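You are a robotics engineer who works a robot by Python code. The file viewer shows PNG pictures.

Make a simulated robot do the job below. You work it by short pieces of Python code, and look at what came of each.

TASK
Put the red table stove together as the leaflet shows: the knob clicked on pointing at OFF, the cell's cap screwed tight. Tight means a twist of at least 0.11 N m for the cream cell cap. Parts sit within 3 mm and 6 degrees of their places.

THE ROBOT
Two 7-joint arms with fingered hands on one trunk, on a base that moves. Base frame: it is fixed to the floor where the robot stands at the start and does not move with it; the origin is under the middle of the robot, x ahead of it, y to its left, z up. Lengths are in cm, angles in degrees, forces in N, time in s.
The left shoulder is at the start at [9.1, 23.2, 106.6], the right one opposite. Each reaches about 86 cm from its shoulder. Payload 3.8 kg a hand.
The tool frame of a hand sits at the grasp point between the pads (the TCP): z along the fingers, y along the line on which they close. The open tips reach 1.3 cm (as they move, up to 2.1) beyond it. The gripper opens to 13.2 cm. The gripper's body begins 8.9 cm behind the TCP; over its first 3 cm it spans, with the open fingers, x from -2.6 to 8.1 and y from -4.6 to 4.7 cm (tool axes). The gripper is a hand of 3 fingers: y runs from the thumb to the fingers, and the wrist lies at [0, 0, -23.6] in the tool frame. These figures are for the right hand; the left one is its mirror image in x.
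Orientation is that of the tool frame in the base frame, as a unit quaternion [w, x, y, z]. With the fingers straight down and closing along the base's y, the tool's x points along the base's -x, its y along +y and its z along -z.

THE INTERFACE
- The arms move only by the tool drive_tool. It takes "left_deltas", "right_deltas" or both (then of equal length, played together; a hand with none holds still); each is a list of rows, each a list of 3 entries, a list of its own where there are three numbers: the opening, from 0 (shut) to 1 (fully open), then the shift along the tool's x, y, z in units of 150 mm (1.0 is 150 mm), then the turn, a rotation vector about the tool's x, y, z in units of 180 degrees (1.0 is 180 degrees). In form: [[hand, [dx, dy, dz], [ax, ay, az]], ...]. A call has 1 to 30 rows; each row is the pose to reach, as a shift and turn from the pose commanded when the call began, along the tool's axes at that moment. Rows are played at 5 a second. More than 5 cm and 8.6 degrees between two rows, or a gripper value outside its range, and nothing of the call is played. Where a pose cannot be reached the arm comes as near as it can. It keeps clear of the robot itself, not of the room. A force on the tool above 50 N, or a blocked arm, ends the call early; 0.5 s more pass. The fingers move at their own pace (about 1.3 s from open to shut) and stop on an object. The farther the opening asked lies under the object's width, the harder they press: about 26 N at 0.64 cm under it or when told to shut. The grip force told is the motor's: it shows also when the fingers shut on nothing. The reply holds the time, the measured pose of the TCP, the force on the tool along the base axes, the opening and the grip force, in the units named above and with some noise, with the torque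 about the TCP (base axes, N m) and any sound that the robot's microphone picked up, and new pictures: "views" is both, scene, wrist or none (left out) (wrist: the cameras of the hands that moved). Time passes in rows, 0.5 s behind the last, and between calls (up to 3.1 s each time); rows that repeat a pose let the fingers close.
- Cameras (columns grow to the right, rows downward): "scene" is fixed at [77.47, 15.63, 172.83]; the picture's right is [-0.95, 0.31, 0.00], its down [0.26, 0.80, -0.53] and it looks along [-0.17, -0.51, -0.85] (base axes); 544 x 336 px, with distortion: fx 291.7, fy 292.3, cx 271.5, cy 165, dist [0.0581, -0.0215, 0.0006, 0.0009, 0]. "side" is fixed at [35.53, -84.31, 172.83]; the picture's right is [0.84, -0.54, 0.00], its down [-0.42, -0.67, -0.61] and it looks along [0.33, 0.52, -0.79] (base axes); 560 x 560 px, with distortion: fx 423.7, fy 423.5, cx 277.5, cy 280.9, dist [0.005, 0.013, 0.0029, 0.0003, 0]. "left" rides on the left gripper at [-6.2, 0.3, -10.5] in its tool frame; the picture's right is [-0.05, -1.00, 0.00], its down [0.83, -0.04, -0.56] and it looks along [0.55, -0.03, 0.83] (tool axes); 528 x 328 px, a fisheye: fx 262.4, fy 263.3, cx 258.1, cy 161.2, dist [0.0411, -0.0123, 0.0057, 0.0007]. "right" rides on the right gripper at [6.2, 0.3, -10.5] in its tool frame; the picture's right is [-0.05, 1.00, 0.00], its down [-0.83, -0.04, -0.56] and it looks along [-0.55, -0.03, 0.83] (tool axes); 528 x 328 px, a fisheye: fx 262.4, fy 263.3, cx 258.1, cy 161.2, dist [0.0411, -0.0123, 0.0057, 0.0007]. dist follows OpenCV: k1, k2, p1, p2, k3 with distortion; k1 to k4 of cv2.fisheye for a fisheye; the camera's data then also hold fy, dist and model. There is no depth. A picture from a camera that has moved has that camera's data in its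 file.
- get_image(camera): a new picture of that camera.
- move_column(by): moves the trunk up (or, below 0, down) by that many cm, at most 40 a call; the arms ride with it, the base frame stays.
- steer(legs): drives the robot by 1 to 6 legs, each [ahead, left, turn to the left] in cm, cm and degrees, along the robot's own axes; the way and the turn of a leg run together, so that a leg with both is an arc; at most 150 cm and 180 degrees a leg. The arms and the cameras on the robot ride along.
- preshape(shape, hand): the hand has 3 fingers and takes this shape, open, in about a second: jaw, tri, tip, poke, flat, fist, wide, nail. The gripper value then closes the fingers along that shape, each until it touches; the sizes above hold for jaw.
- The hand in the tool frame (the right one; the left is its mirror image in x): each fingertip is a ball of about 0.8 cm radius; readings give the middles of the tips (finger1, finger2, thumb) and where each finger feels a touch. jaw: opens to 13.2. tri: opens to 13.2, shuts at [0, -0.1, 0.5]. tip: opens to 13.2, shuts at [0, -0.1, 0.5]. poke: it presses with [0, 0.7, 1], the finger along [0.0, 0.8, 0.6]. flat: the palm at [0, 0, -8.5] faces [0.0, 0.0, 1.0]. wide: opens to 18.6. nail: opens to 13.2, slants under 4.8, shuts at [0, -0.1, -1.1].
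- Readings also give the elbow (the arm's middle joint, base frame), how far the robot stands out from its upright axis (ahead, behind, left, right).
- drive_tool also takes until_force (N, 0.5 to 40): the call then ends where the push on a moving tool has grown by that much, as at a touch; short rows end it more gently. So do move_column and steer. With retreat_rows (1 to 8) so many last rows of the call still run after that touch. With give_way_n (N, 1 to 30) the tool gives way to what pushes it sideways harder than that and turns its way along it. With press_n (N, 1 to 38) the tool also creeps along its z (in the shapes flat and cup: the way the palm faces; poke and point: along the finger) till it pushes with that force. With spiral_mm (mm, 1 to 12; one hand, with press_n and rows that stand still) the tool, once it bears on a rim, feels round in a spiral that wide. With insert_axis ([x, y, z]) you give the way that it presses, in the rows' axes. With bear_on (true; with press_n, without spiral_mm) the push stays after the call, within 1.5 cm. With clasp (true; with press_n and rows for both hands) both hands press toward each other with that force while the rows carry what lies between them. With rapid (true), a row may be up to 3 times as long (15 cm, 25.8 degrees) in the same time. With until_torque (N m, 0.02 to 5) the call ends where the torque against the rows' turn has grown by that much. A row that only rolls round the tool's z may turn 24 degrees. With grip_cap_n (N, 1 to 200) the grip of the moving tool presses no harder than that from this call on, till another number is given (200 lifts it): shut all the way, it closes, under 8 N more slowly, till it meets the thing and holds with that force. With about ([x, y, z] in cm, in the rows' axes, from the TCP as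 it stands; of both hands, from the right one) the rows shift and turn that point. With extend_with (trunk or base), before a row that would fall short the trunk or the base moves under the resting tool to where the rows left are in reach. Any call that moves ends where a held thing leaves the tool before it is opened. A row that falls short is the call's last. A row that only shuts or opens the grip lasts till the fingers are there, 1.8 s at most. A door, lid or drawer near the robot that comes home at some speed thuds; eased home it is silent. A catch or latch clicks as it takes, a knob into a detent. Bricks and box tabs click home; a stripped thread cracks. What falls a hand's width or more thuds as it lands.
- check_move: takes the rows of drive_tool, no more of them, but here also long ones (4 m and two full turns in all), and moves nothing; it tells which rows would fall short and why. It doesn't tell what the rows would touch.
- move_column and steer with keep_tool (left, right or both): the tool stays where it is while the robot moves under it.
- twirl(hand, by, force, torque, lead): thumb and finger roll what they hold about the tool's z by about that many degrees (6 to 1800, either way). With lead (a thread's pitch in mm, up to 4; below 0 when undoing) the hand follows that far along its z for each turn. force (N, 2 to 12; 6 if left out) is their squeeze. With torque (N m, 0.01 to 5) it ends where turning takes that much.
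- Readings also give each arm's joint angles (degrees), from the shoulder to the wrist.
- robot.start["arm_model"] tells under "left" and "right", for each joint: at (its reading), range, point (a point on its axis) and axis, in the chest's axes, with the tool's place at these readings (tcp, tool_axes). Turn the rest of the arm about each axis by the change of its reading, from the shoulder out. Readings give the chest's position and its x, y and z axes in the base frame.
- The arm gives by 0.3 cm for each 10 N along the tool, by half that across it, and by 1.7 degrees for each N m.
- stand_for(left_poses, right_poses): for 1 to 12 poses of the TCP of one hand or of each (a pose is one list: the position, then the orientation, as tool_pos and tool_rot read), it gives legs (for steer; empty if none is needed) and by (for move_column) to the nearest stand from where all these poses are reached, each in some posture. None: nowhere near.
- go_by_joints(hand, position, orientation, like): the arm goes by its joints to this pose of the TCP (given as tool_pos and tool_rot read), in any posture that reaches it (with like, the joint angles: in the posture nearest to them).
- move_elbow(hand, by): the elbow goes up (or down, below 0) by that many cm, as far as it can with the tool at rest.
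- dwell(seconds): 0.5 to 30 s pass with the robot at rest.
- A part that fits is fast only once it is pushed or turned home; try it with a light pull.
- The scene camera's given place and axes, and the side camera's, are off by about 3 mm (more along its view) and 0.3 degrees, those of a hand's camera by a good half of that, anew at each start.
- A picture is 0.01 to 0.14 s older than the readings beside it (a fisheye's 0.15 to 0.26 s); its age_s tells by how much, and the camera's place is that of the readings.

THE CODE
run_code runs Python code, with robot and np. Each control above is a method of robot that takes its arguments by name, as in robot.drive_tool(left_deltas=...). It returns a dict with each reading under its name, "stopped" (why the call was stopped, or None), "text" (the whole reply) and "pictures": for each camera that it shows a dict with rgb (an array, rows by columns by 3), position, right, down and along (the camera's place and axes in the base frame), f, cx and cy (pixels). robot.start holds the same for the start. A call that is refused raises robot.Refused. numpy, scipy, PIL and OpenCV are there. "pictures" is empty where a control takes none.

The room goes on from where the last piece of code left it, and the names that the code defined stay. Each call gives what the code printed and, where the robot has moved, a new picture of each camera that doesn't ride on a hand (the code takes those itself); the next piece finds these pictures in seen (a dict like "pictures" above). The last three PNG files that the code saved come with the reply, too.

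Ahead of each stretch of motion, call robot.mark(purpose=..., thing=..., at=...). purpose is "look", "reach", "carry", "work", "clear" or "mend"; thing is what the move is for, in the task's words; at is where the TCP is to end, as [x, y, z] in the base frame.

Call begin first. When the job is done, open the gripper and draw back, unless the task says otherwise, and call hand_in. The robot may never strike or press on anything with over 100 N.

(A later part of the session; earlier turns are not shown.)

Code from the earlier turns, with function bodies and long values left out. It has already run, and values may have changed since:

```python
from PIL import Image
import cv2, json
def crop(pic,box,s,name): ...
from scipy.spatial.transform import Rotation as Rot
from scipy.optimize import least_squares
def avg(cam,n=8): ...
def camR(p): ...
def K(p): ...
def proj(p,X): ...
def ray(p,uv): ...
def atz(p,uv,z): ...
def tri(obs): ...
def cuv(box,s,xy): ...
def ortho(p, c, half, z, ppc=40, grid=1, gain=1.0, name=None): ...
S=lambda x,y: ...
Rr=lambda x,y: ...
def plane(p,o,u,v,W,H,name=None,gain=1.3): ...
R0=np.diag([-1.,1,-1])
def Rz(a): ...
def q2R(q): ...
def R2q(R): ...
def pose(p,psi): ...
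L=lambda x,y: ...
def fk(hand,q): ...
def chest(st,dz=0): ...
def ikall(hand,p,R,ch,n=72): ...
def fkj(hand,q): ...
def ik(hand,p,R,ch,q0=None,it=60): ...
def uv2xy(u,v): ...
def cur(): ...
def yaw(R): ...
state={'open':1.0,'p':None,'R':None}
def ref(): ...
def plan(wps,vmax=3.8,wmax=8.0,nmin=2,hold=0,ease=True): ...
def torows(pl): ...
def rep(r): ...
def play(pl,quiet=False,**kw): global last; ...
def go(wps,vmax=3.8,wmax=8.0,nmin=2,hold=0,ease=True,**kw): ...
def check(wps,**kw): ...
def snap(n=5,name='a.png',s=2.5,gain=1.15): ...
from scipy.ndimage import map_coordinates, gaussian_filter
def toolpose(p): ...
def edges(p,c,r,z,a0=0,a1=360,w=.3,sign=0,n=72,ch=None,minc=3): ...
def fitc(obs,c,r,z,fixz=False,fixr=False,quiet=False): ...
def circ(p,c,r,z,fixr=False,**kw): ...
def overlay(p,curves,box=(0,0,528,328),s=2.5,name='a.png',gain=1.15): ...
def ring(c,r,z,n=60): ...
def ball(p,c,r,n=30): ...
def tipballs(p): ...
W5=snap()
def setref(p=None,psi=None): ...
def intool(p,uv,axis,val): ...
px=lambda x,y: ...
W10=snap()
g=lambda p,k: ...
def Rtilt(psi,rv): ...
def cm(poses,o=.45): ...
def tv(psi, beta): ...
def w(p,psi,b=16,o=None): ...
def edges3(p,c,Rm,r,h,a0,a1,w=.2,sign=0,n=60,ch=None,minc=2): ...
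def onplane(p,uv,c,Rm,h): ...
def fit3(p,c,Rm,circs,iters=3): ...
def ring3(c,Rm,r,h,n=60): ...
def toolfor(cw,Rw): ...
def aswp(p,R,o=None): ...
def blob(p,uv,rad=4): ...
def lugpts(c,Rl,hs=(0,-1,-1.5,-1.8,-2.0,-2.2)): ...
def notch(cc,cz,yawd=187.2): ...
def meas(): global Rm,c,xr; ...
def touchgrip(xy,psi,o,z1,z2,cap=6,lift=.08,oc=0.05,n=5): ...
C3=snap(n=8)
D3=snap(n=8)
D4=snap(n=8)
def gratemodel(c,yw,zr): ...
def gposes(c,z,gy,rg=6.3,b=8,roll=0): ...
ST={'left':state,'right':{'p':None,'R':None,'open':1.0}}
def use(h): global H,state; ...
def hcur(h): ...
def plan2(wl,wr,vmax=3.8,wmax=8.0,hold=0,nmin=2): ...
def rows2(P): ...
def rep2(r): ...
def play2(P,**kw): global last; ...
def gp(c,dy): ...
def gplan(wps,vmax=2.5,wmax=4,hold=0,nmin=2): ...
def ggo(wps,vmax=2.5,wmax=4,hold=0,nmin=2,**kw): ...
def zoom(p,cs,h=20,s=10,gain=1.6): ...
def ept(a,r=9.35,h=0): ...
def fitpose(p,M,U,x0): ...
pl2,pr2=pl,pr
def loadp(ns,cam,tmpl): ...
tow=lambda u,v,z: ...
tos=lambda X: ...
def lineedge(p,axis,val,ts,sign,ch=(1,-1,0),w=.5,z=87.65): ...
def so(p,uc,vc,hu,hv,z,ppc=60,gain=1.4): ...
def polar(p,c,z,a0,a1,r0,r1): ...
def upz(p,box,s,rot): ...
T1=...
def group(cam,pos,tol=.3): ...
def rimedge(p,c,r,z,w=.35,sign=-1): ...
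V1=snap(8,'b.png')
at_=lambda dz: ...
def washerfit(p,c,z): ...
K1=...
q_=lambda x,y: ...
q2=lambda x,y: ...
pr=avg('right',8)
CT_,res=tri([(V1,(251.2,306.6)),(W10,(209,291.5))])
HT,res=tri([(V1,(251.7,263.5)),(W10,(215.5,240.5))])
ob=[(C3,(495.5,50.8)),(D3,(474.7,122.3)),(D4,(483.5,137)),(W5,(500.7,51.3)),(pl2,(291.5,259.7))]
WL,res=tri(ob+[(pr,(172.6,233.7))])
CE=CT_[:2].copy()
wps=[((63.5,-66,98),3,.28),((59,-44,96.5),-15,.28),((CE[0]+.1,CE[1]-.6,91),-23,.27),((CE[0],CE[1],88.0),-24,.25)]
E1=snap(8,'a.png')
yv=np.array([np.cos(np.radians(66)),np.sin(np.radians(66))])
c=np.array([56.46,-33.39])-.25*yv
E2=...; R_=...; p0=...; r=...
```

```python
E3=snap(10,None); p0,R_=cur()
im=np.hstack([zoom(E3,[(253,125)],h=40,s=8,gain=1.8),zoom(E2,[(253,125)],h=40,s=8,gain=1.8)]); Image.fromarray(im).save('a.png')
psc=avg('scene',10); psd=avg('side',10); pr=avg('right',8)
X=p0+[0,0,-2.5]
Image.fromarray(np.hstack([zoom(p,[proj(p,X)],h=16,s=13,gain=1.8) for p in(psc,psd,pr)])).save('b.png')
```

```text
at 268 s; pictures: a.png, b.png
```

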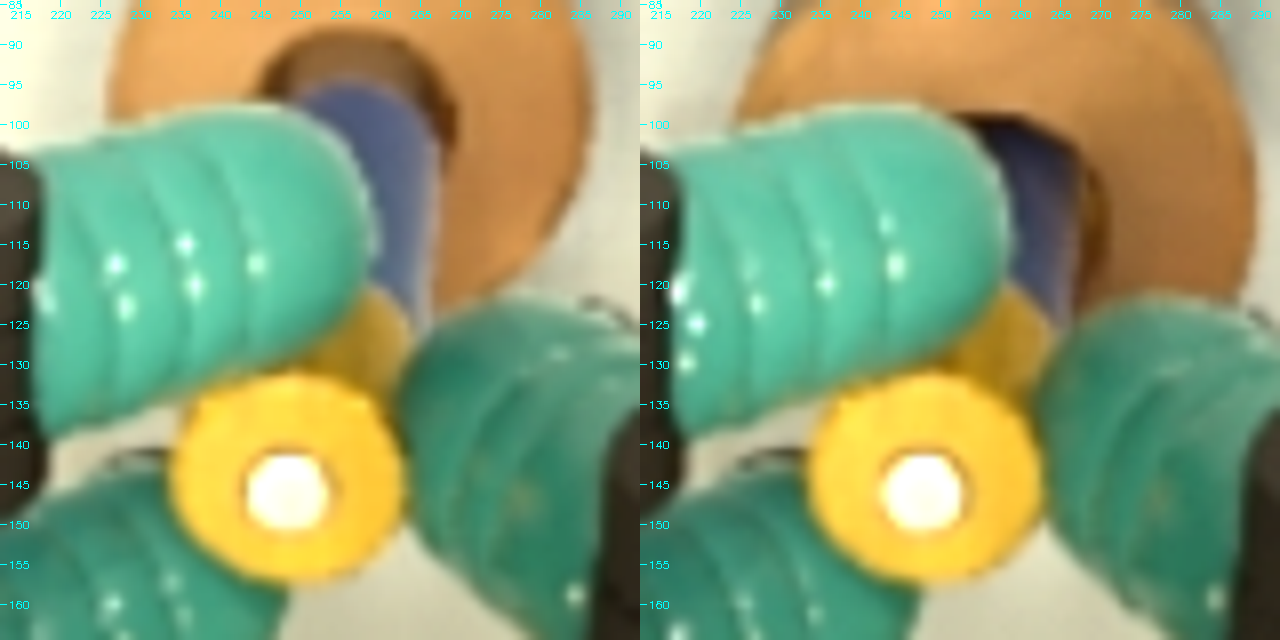

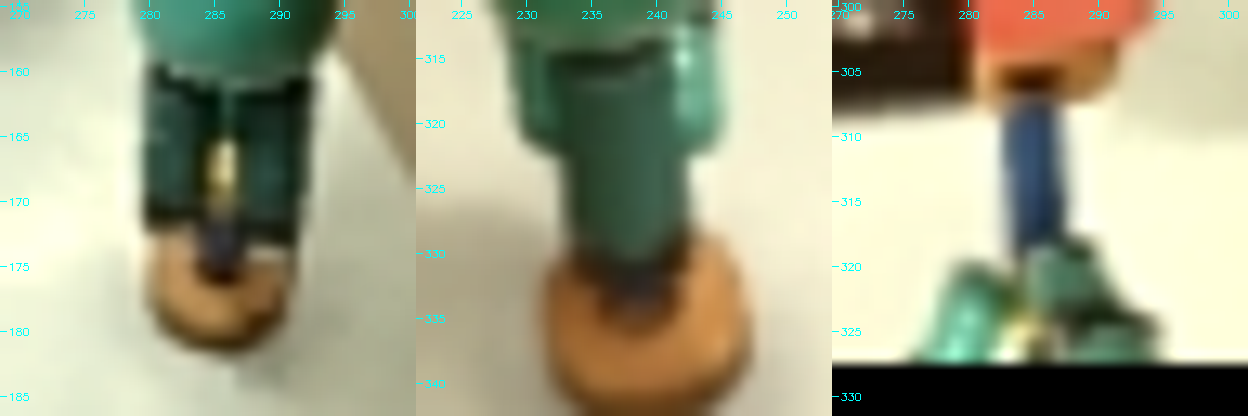

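```python
def cellfit(p,top,bot,side,x0,L=4.95,r=.72):
    tp,tR=toolpose(p)
    def geo(x):
        a=np.array([x[3],x[4],1.]); a/=np.linalg.norm(a); return tp+tR@x[:3],tR@a
    def f(x):
        c,a=geo(x); o=p['position']; out=[]
        for U,cc in((top,c),(bot,c+L*a)):
            d=ray(p,U); X=o+d*(((cc-o)@a)/(d@a))[:,None]; out+=list(np.linalg.norm(X-cc,axis=1)-r)
        for d in ray(p,side):
            n=np.cross(d,a); out.append(abs((o-c)@n)/np.linalg.norm(n)-r)
        return np.array(out+[.05*(x[2]-x0[2])])
    s=least_squares(f,x0); print(s.x.round(3),np.abs(s.fun).max().round(3),'tilt deg',np.degrees(s.x[3:]).round(2)); return s.x
top=np.array([(233.3,143.5),(263.2,145),(249,157.5),(248,131.2),(238,153.5),(259.5,153.5)])
bot=np.array([(256.3,94.5),(263,97.2),(250.5,96.3),(266.3,101.5)])
side=np.array([(267.3,108),(266.3,115),(265.3,122)])
xc=cellfit(E3,top,bot,side,[0,.4,0,0,-.05])
xc0=cellfit(E3,top,bot,side,[0,.4,.2,0,-.05],L=4.9,r=.71)
```

```text
[ 0.096  0.448  0.291 -0.01  -0.069] 0.02 tilt deg [-0.59 -3.98]
[ 0.023  0.446  0.166 -0.01  -0.07 ] 0.019 tilt deg [-0.59 -3.99]
at 268 s; pictures: none, as the robot has not moved
```

```python
a_=np.array([-.01,-.069,1]); a_/=np.linalg.norm(a_); topT=np.array([.05,.447,.2]); botT=topT+4.92*a_
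Rcor=Rot.from_rotvec(np.cross(a_,[0,0,1])).as_matrix()
RC=Rz(-24)@R0@Rcor; print(RC@a_)
WC=np.array([76.5,-72.35])
pH=np.r_[WC,89.8]-RC@botT
wps=[((56.8,-34,93),-24,None),((60,-42,100.8),-24,None),aswp(np.array([71,-62,101.2]),RC),aswp(pH+[-.5,1,3.2],RC),aswp(pH,RC)]
c_=check(wps,vmax=3.4)
if 'every row is in reach' in c_['text']:
    r=go(wps,vmax=3.4,hold=2)
    E4=snap(10,'a.png'); pr=avg('right',10)
    Image.fromarray(np.hstack([zoom(E4,[(253,115)],h=45,s=8,gain=2.0),cv2.resize(zoom(pr,[proj(pr,np.r_[WC,90.5])],h=24,s=15,gain=1.6),(720,720))])).save('b.png')
```

```text
[-1.52580394e-05 -5.40876320e-05 -9.99999998e-01]
19 rows
left hand would fall short: row 17, 18, 19 (row 17: the arm is stretched; short by 0.9 cm and 0.0 degrees; no clear posture reaches the last pose from here; it does with the base 10.0 cm ahead and 0.0 to the left; it does with the tool turned by [-6.0, -14.0, -1.0] degrees about the base axes; with extend_with the robot looks for a place from which the rows are in reach)
left fingertips at the last pose, as now bent (base frame): [[78.0, -72.6, 94.3], [76.0, -71.3, 94.4], [76.2, -73.7, 94.3]]
at 268 s; pictures: scene, side
```

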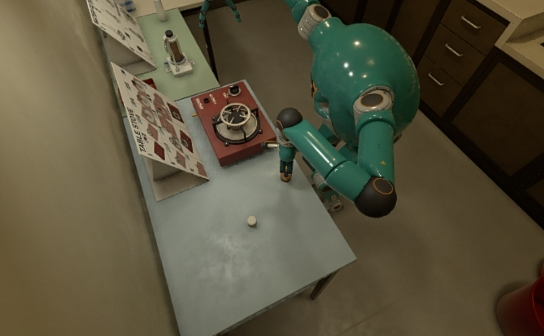

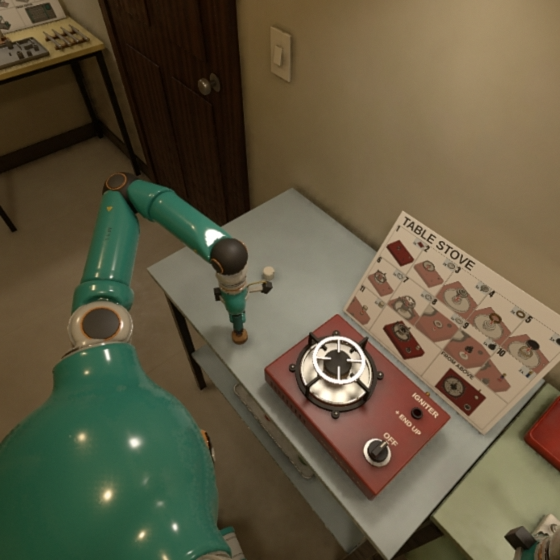

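```python
r=go([((57.2,-34,93),-24,None),((60,-36,100.5),-21,None)],vmax=3.2)
last=robot.steer(legs=[[0,-3.0,-8.0]],keep_tool='right'); rep2(last)
for h in ST: ST[h]['p'],ST[h]['R']=hcur(h)
wps=[aswp(np.array([71,-62,101.0]),RC),aswp(pH+[-.5,1,3.2],RC),aswp(pH,RC)]
c_=check(wps,vmax=3.4)
if 'every row is in reach' in c_['text'] and len(last.get('left_touch',[]))==3:
    r=go(wps,vmax=3.4,hold=2)
    E4=snap(10,'a.png'); pr=avg('right',10)
    Image.fromarray(np.hstack([zoom(E4,[(253,115)],h=45,s=8,gain=2.0),cv2.resize(zoom(pr,[proj(pr,np.r_[WC,90.5])],h=24,s=15,gain=1.6),(720,720))])).save('b.png')
```

```text
t 269.9 pos [ 60.12 -36.22 100.68] psi -20.9 tilt [0.1 0.5] F [-0.3, -0.1, 0.0] T [-0.03, -0.04, 0.02] w 0.45 grip 5.8 stopped None
   tips [[-1.21, 0.74, 0.52], [1.19, 1.1, 0.49], [0.01, -1.02, 0.48]] q [123.3, 80.7, -57.8, 120.4, -61.9, 105.6, -37.0]
   | left_touch: [[-0.59, 0.63, 0.57], [0.74, 0.72, 0.36], [-0.04, -0.35, 0.35]]
   | left joints allow a turn about the tool's z of: [140.0, -210.0]
   | stops so far: 1
left t 271.8 pos [ 62.38 -44.8  100.69] psi -29.0 tilt [0.2 0.3] F [0.1, 0.7, -0.6] T [0.03, 0.03, 0.02] w 0.45 grip 6.4
   tips [[-1.21, 0.74, 0.52], [1.19, 1.1, 0.49], [0.01, -1.02, 0.48]] q [123.3, 80.8, -57.8, 120.4, -62.0, 105.6, -37.0]
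right t 271.8 pos [ 62.76 -96.65 103.83] psi 91.6 tilt [0. 0.] F [-1.2, -0.3, 0.6] T [0.02, 0.0, -0.02] w 13.19 grip 0.0
   tips [[1.24, 7.39, 0.5], [-1.23, 7.39, 0.49], [0.06, -7.68, 0.34]] q [135.3, 88.7, -77.2, 99.7, -66.5, 107.3, 34.9]
stopped None base [19.87, -59.34, -8.0] chest [24.79, -60.14, 104.83]
   | left_touch: [[-0.61, 0.49, 0.55], [0.7, 0.73, 0.41], [0.1, -0.31, 0.47]]
   | stops so far: 1
13 rows
every row is in reach
left fingertips at the last pose, as now bent (base frame): [[77.8, -72.6, 94.3], [75.8, -71.3, 94.4], [76.0, -73.7, 94.3]]
t 274.8 pos [ 76.39 -72.93  94.67] psi -23.9 tilt [ 3.9 -1.1] F [0.0, 0.8, -0.6] T [-0.01, -0.02, -0.01] w 0.38 grip 5.8 stopped None
   tips [[-1.21, 0.75, 0.6], [1.19, 1.1, 0.49], [0.01, -1.02, 0.48]] q [135.0, 23.4, -81.1, 53.2, -76.8, 98.7, -46.9]
   | left_mean force: [-0.28, -0.04, 0.16]
   | left_touch: [[-0.56, 0.51, 0.55], [0.68, 0.68, 0.5], [0.05, -0.31, 0.44]]
   | left joints allow a turn about the tool's z of: [120.0, -220.0]
   | stops so far: 1
at 275 s; pictures: scene, side, a.png, b.png
```

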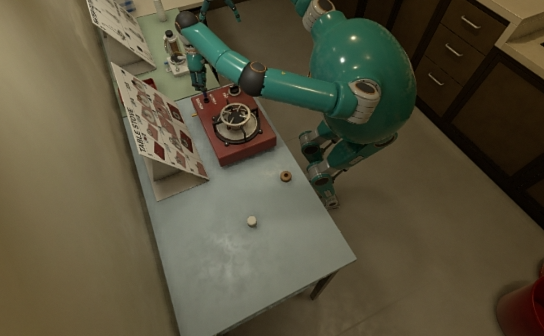

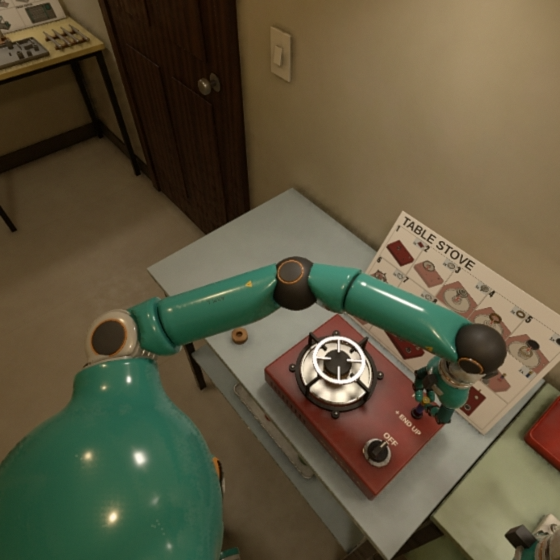

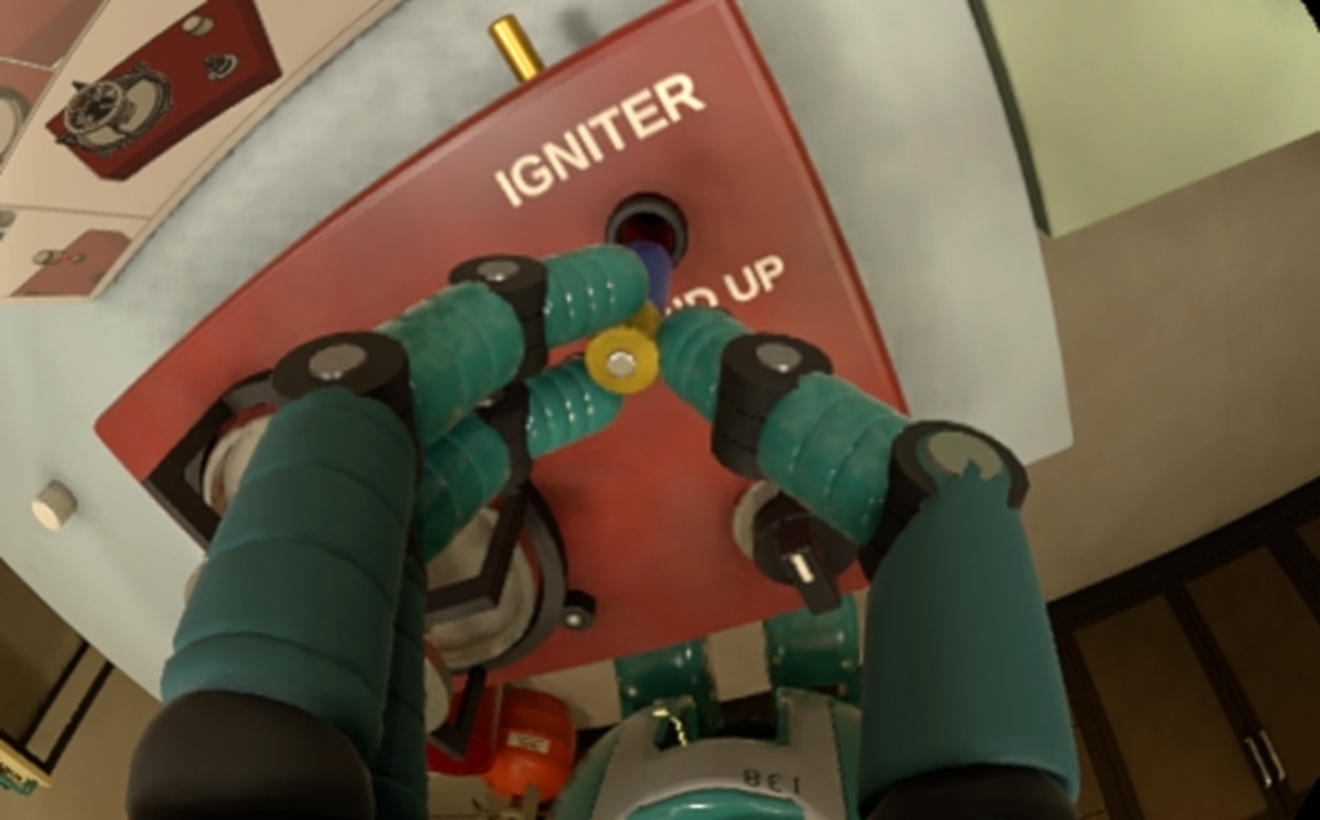

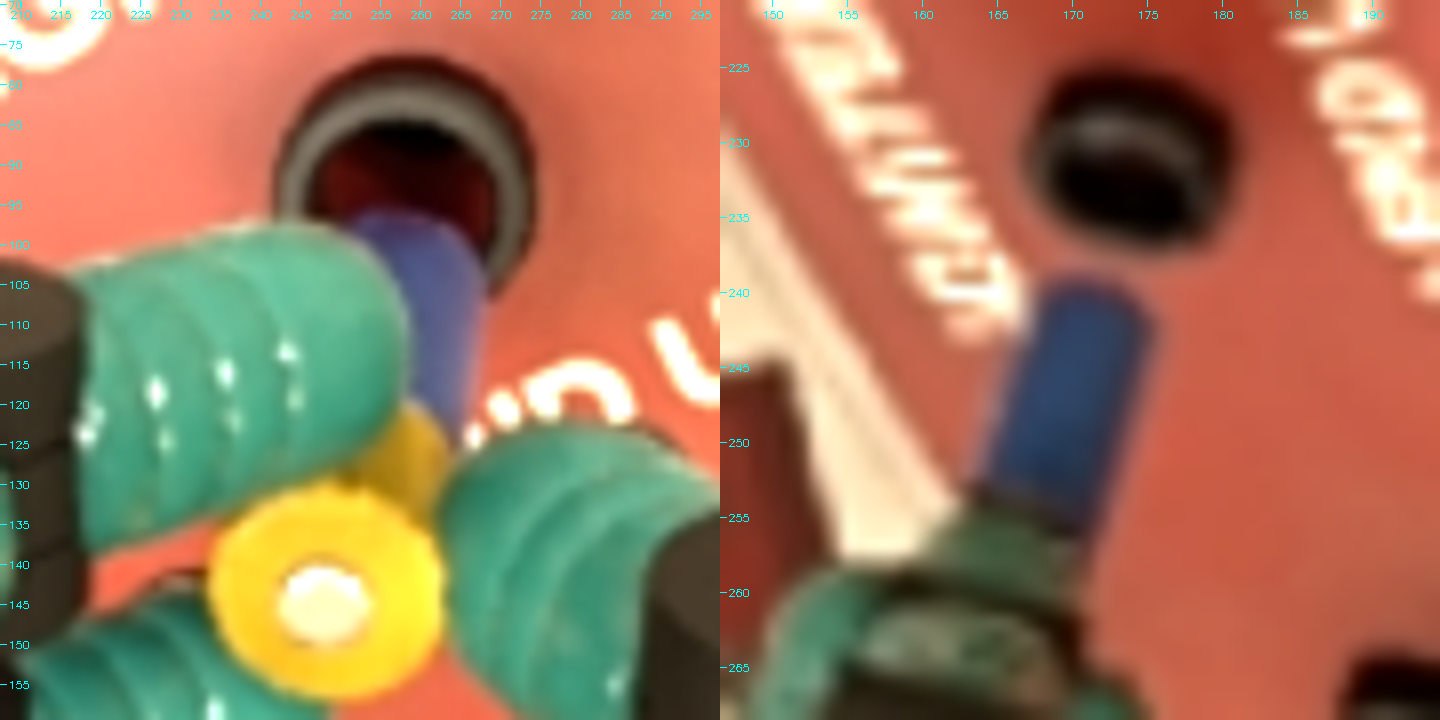

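```python
p0,R_=cur()
top=np.array([(233.3,143),(263.1,144.5),(249,157.0),(248,130.3),(238,153),(259.5,153)])
bot=np.array([(257,95.6),(263.3,98.0),(251.5,97),(266.7,102.3)])
side=np.array([(268,109),(266.9,115),(265.8,121)])
xc=cellfit(E4,top,bot,side,[0,.44,.2,0,-.07],L=4.92,r=.715)
tp,tR=toolpose(E4); aw=tR@np.r_[xc[3:],1]; aw/=np.linalg.norm(aw); cb=tp+tR@xc[:3]+4.92*aw; print('axis world',aw.round(3),'bottom',cb.round(2))
for z in(88.2,88.4,88.6):
    e=edges(E4,WC,1.12,z,-130,60,w=.4,sign=1,ch=(1,-.5,0),n=50); x1=fitc([(E4,e)],WC,1.12,z,fixz=True)
    e=edges(E4,x1[:2],.8,z,-130,60,w=.2,sign=1,ch=(0,1,0),n=50); x2=fitc([(E4,e)],WC,.8,z,fixz=True)
def rowedges(p,y,x0,x1,ch):
    g_=gaussian_filter(p['rgb'].astype(float)@np.array(ch,float),.5); xs=np.linspace(x0,x1,400); d=np.gradient(map_coordinates(g_,[np.full(400,y),xs],order=3))
    return xs[np.argmin(d)],xs[np.argmax(d)]
ax_=np.array([(np.mean(rowedges(pr,y,160,180,(1,0,0))),y) for y in range(243,252)]); k=np.polyfit(ax_[:,1],ax_[:,0],1); print(ax_[:,0].round(2),k)
ax2=np.array([(np.mean(rowedges(pr,y,163,184,(1,0,0))),y) for y in (230,231,232,233)]); print(ax2)
n_=np.cross(ray(pr,(np.polyval(k,243),243))[0],ray(pr,(np.polyval(k,251),251))[0]); n_/=np.linalg.norm(n_); print('plane normal',n_.round(3),'lean deg',np.degrees(np.arcsin(n_[2])))
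wr=atz(pr,ax2.mean(0),88.15); print('well by right cam',wr)
cr=atz(pr,(np.polyval(k,242.5),242.5),cb[2]+.1); print('cell bottom by right cam',cr,'lateral',(cr-wr)@np.r_[n_[:2],0])
```

```text
[ 0.024  0.451  0.233  0.011 -0.079] 0.021 tilt deg [ 0.63 -4.53]
axis world [-0.022 -0.002 -1.   ] bottom [ 76.43 -72.31  89.67]
circle [ 76.807 -72.473   1.145  88.2  ] n 50 mad 0.019
circle [ 76.603 -72.342   0.845  88.2  ] n 38 mad 0.005
circle [ 76.826 -72.483   1.143  88.4  ] n 38 mad 0.021
circle [ 76.665 -72.38    0.835  88.4  ] n 50 mad 0.005
circle [ 76.799 -72.463   1.131  88.6  ] n 40 mad 0.012
circle [ 76.73  -72.42    0.823  88.6  ] n 50 mad 0.005
[171.3  170.85 170.43 170.13 169.92 169.67 169.4  169.02 168.8 ] [ -0.30033417 244.12962963]
[[173.73684211 230.        ]
 [173.68421053 231.        ]
 [173.71052632 232.        ]
 [174.47368421 233.        ]]
plane normal [ 0.909 -0.417 -0.007] lean deg -0.41465811738544467
well by right cam [ 76.42775964 -72.75381292  88.15      ]
cell bottom by right cam [ 76.65650668 -72.00811602  89.77214886] lateral -0.10267844421618859
at 275 s; pictures: none, as the robot has not moved
```

```python
pr_,Rr_=ref(); u1=np.array([.91,-.41,0]); u2=np.array([.41,.91,0])
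bl=xc[:3]+4.92*np.r_[xc[3:],1]/np.linalg.norm(np.r_[xc[3:],1])
bpos=pr_+Rr_@bl+.14*u1+.035*u2
Rn=Rot.from_rotvec(-.8*u2,degrees=True).as_matrix()@Rr_
print('axis after',(Rn@Rr_.T@aw).round(3))
t=bpos-Rn@bl
robot.mark(purpose='work',thing='cell',at=[float(t[0]),float(t[1]),90.0])
r=play([(t-[0,0,dz],Rn,0.0) for dz in(.3,.7,1.0,1.2,1.4,1.6,1.8,2.1,2.5,2.9,3.3,3.7,4.0,4.25,4.45,4.6)],until_force=2)
E5=snap(8,'a.png'); pr=avg('right',10)
Image.fromarray(np.hstack([zoom(E5,[(253,125)],h=45,s=8,gain=2.0),cv2.resize(zoom(pr,[proj(pr,np.r_[WC,89.5])],h=24,s=15,gain=1.6),(720,720))])).save('b.png')
```

```text
axis after [-0.009 -0.008 -1.   ]
t 278.3 pos [ 76.59 -72.83  90.27] psi -24.0 tilt [ 3.6 -1.7] F [-1.2, 0.1, 0.7] T [0.02, 0.0, 0.04] w 0.43 grip 4.7 stopped None
   tips [[-1.18, 0.76, 0.48], [1.19, 1.1, 0.49], [0.05, -1.1, 0.37]] q [131.1, 24.2, -82.5, 57.8, -79.2, 94.0, -44.4]
   | left_touch: [[-0.57, 0.49, 0.47], [0.74, 0.69, 0.52], [-0.04, -0.36, 0.39]]
   | left joints allow a turn about the tool's z of: [120.0, -220.0]
   | stops so far: 1
at 278 s; pictures: scene, side, a.png, b.png
```

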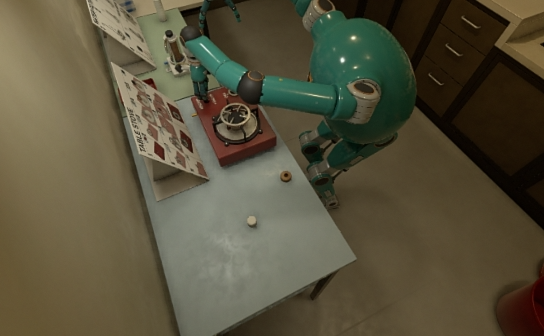

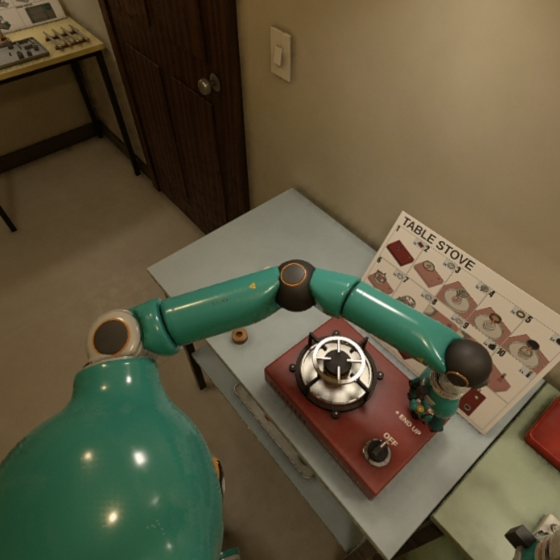

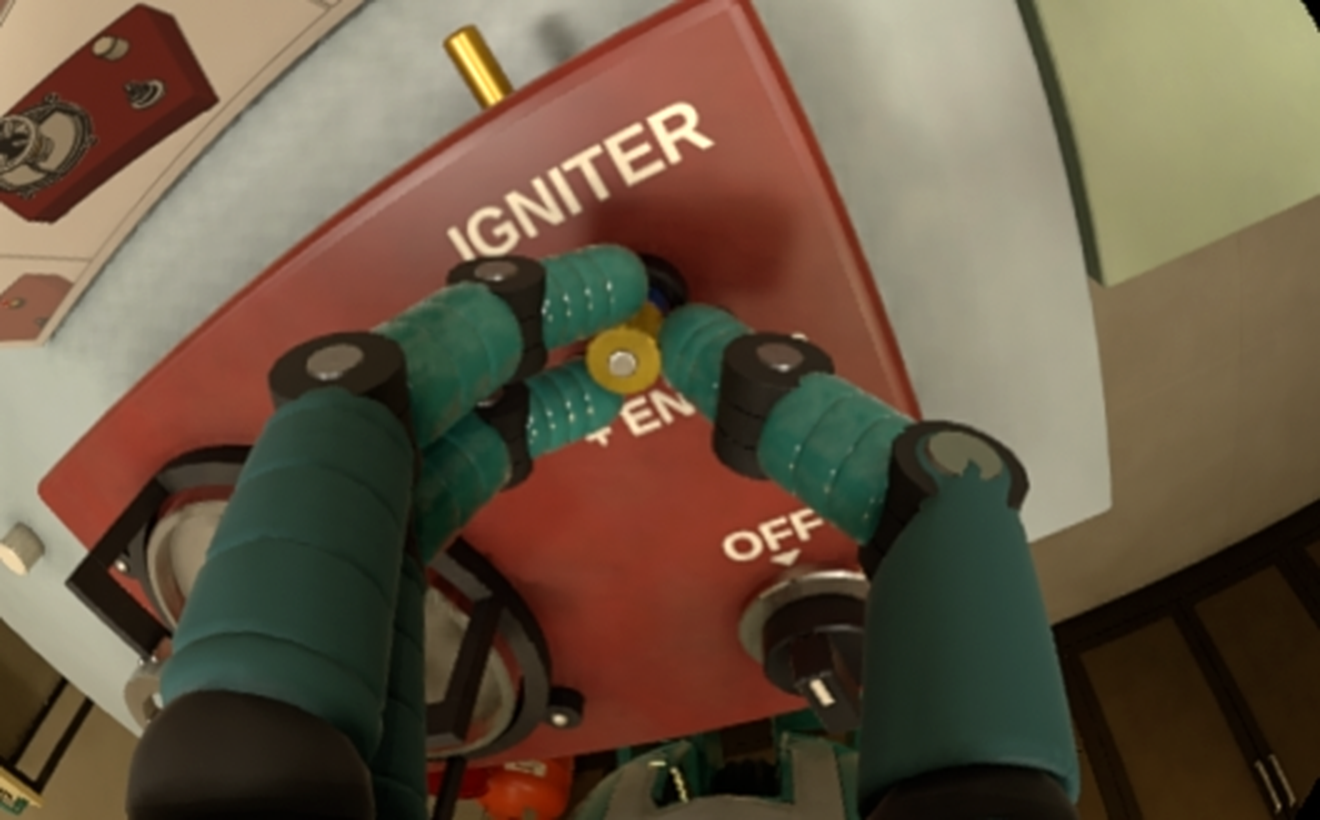

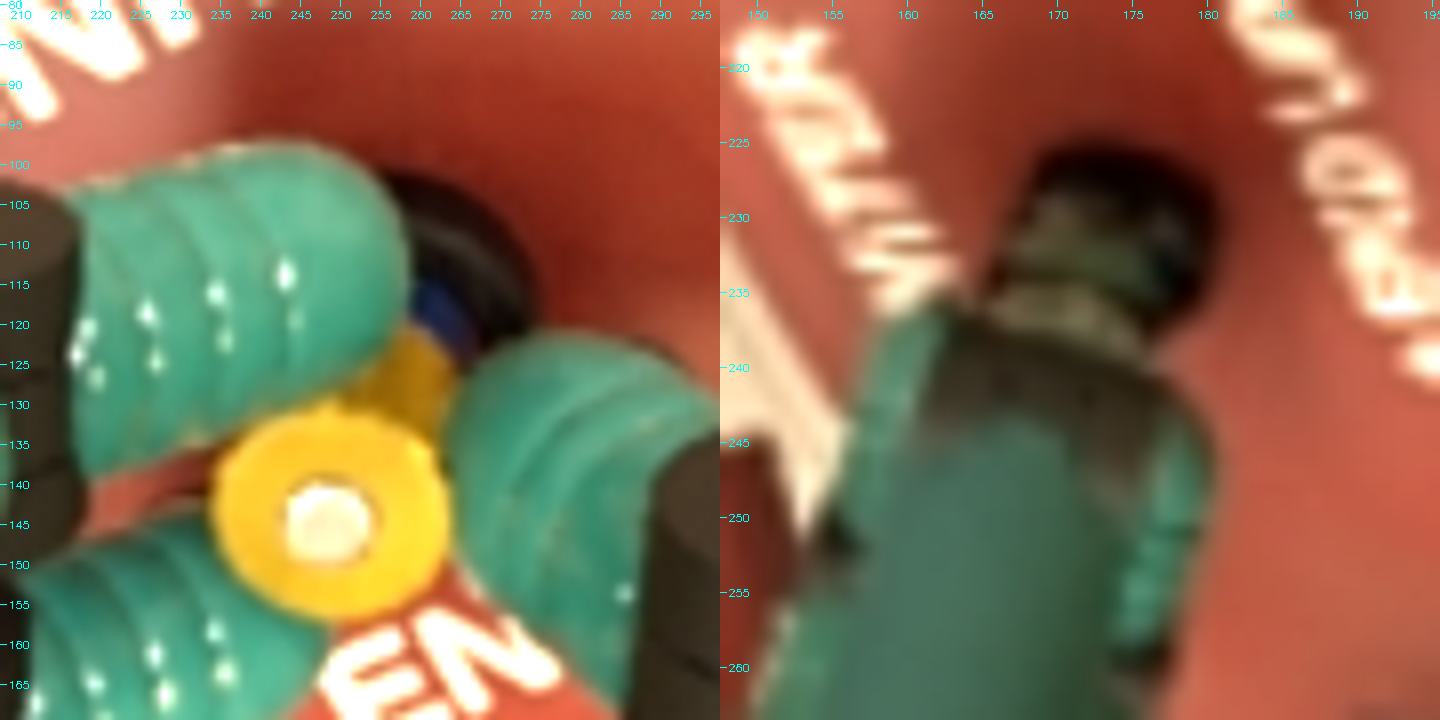

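```python
p0,R_=ref()
r=play([(p0-[0,0,dz],R_,0.0) for dz in(.15,.3,.45,.6,.75,.9)],until_force=2)
E6=snap(8,None)
Image.fromarray(zoom(E6,[(253,125)],h=45,s=8,gain=2.0)).save('b.png')
# cap geometry from stored views
cc=np.array([72.8,-20.6,81.2])
Image.fromarray(np.hstack([cv2.resize(zoom(p,[proj(p,cc)],h=35,s=8,gain=1.4),(560,560)) for p in(T1,K1)])).save('a.png')
```

```text
t 279.8 pos [ 76.55 -72.86  89.86] psi -23.8 tilt [ 3.6 -1.9] F [-0.1, -0.5, 0.4] T [0.0, 0.02, -0.01] w 0.44 grip 5.2 stopped stopped in row 5 (left hand): the force on the tool changed by as much as was asked; the commanded pose now lies on the row's line, as far along as the tool got
   tips [[-1.18, 0.76, 0.48], [1.19, 1.1, 0.49], [0.05, -1.1, 0.37]] q [130.6, 24.3, -82.6, 58.5, -79.5, 93.5, -44.0]
   | left_touch: [[-0.6, 0.5, 0.71], [0.64, 0.73, 0.41], [0.01, -0.36, 0.44]]
   | left joints allow a turn about the tool's z of: [120.0, -220.0]
   | stops so far: 1
   | stopped in row 5 (left hand): the force on the tool changed by as much as was asked; the commanded pose now lies on the row's line, as far along as the tool got
at 280 s; pictures: scene, side, b.png, a.png
```

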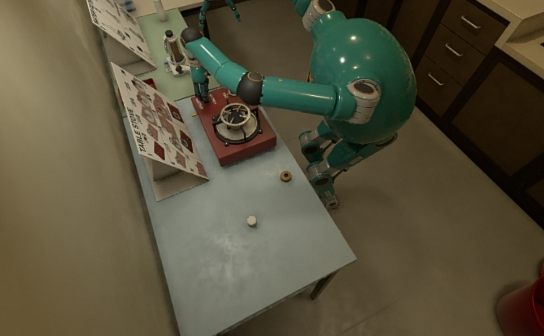

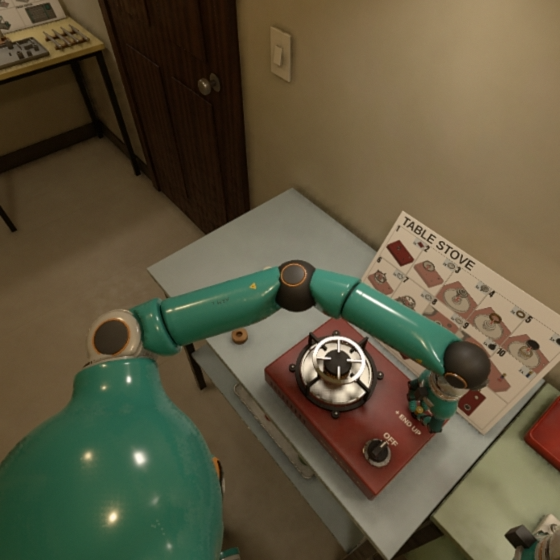

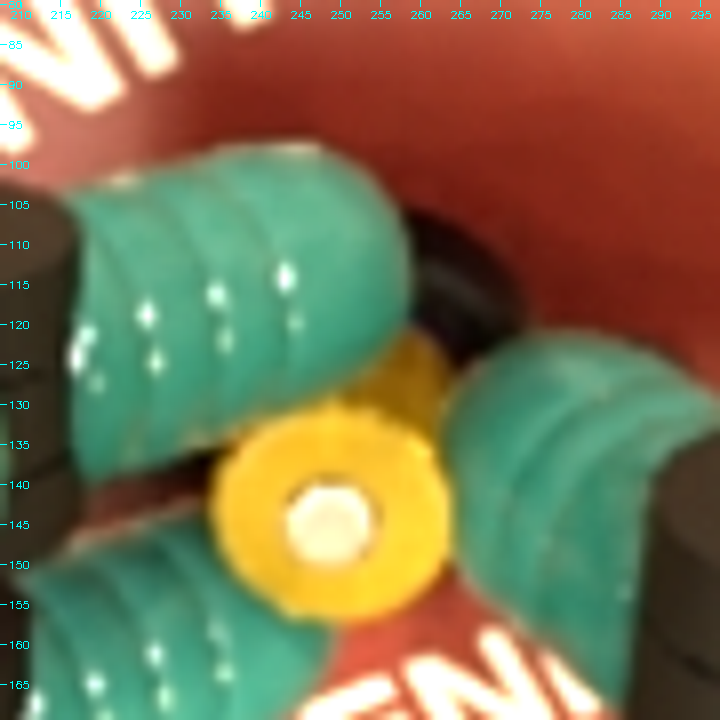

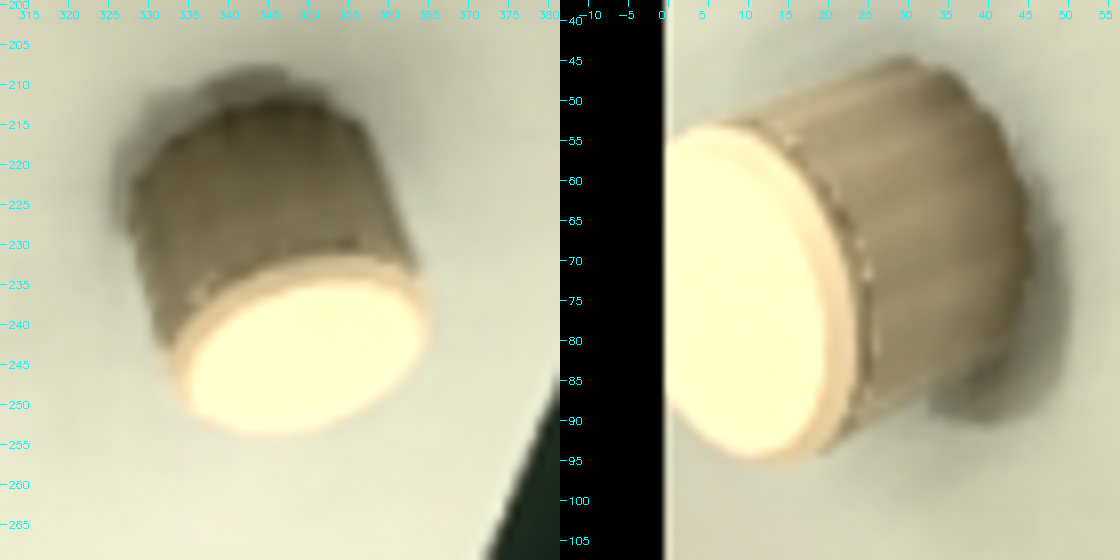

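```python
p0,R_=cur(); state['p'],state['R']=p0,R_
robot.mark(purpose='clear',thing='cell',at=[float(v) for v in p0+[0,0,3]])
r=play([(p0+[0,0,.05],R_,.0),(p0+[0,0,.05],R_,.18)]+plan([(p0+[0,0,3.2],-19,.3)],vmax=1.6),grip_cap_n=10)
E7=snap(8,'a.png'); pr=avg('right',10)
Image.fromarray(np.hstack([zoom(E7,[proj(E7,np.r_[WC,88.8])],h=45,s=8,gain=1.8),cv2.resize(zoom(pr,[proj(pr,np.r_[WC,89.0])],h=24,s=15,gain=1.6),(720,720))])).save('b.png')
CP_,res=tri([(T1,(349.2,244.2)),(E5,px(14,553))]); print(CP_,res)
print([atz(T1,(349.2,244.2),z).round(2) for z in(82.3,82.6,82.9)], atz(T1,(345.5,212),79.97))
```

```text
t 282.5 pos [ 76.48 -72.83  93.01] psi -19.1 tilt [0.3 0.3] F [-0.2, 0.2, -0.6] T [0.03, -0.03, -0.01] w 3.84 grip 0.0 stopped None
   tips [[-1.25, 2.67, 0.52], [1.22, 2.74, 0.51], [-0.04, -2.92, 0.42]] q [132.1, 26.1, -80.0, 56.9, -76.5, 95.0, -41.4]
   | left joints allow a turn about the tool's z of: [130.0, -220.0]
   | stops so far: 1
[ 73.10834321 -21.15541842  81.91959879] [array([ 1.6, -0.1]), array([0.6, 0.4])]
[array([ 72.76, -20.65,  82.3 ]), array([ 72.61, -20.25,  82.6 ]), array([ 72.46, -19.85,  82.9 ])] [ 72.63407061 -18.74391906  79.97      ]
at 282 s; pictures: scene, side, a.png, b.png
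```

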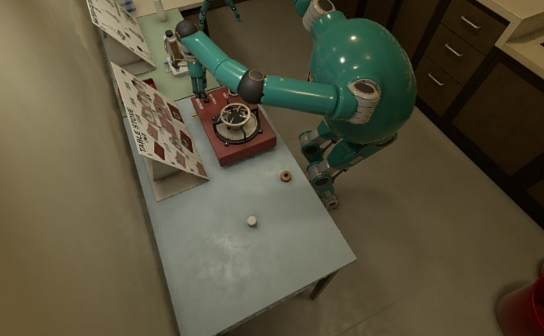

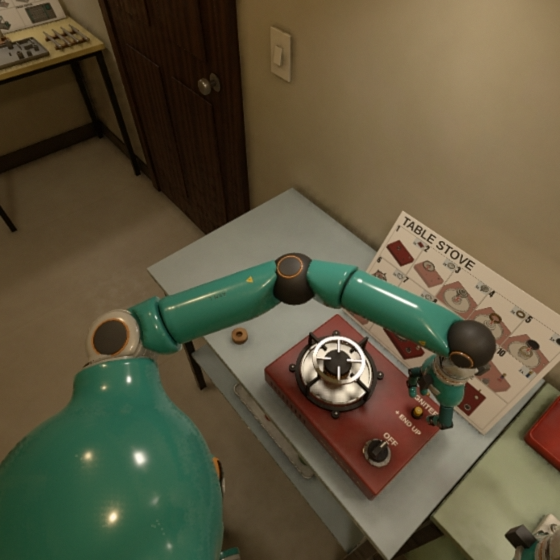

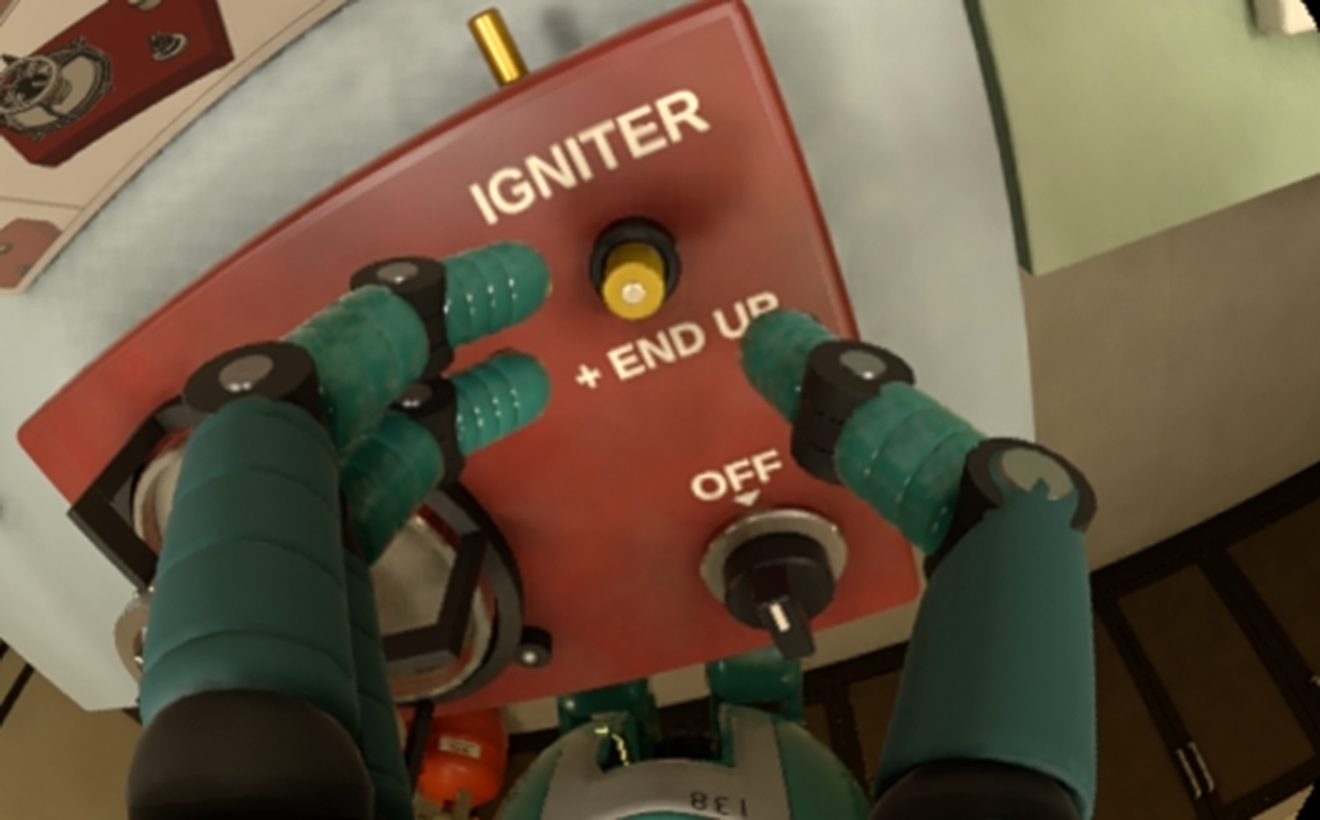

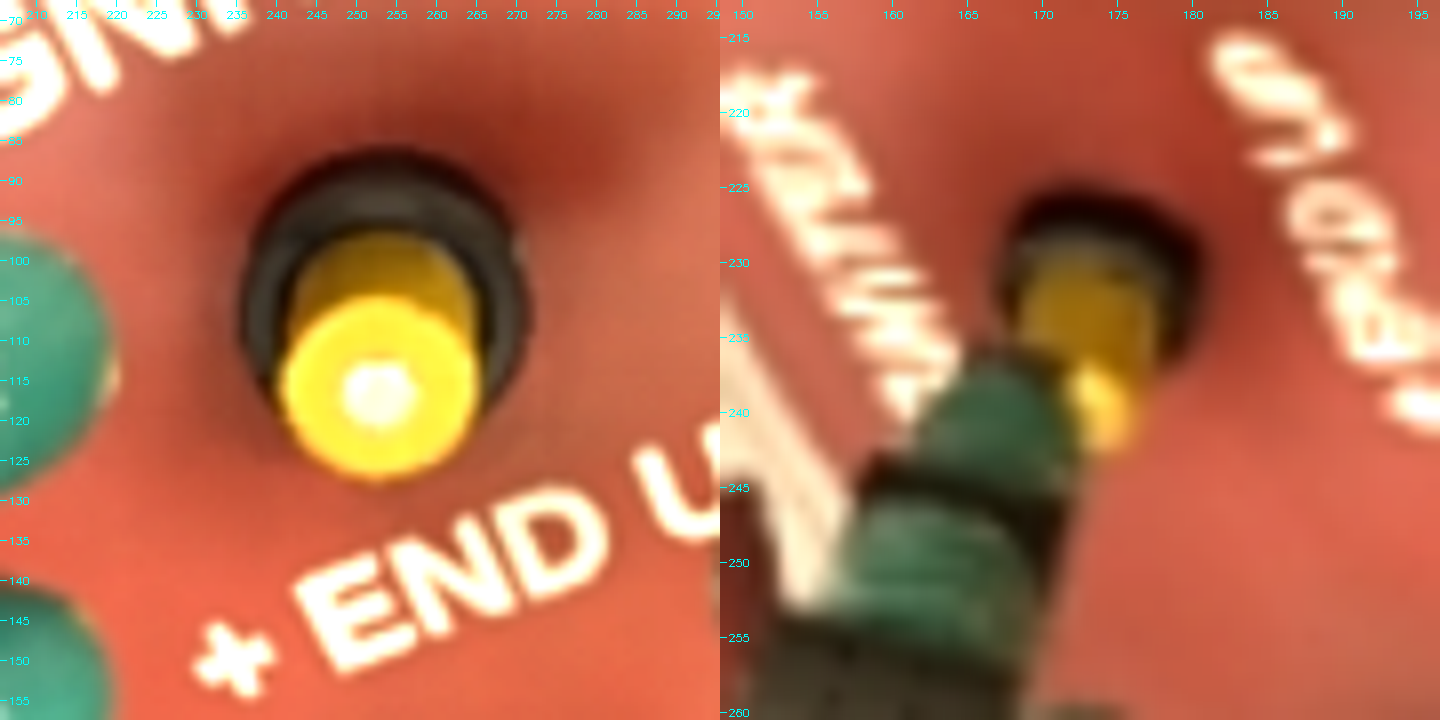

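```python
CA_=np.array([72.75,-20.55]); state['p'],state['R']=cur()
wps=[((75.8,-67,97.5),-8,.32),((74,-44,97.3),38,.35),((72.9,-25,91),78,.36),((CA_[0],CA_[1],85.3),88,.36)]
c_=check(wps)
if 'every row is in reach' in c_['text']:
    robot.mark(purpose='reach',thing='cream cell cap',at=[CA_[0],CA_[1],82.0])
    r=go(wps,hold=2); Q1=snap(8,'a.png')
    a=ortho(Q1,CA_,2.6,82.3,ppc=120,grid=.5,gain=1.1); b=ortho(Q1,CA_,2.6,79.97,ppc=120,grid=.5,gain=1.1); Image.fromarray(np.hstack([a,b])).save('b.png')
```

```text
18 rows
every row is in reach
left fingertips at the last pose, as now bent (base frame): [[70.1, -19.2, 84.4], [69.9, -21.6, 84.5], [75.7, -20.6, 84.6]]
t 286.5 pos [ 72.89 -20.7   84.92] psi 88.1 tilt [-0.2  0.1] F [0.2, -0.1, 0.2] T [0.0, -0.01, 0.0] w 4.61 grip 0.1 stopped None
   tips [[-1.19, 3.11, 0.56], [1.16, 3.09, 0.46], [0.0, -3.25, 0.38]] q [110.3, 104.4, -87.5, 101.3, -76.8, 79.5, 26.3]
   | left_mean force: [0.09, 0.31, -0.25]
   | left joints allow a turn about the tool's z of: [190.0, -140.0]
   | stops so far: 1
at 287 s; pictures: scene, side, a.png, b.png
```

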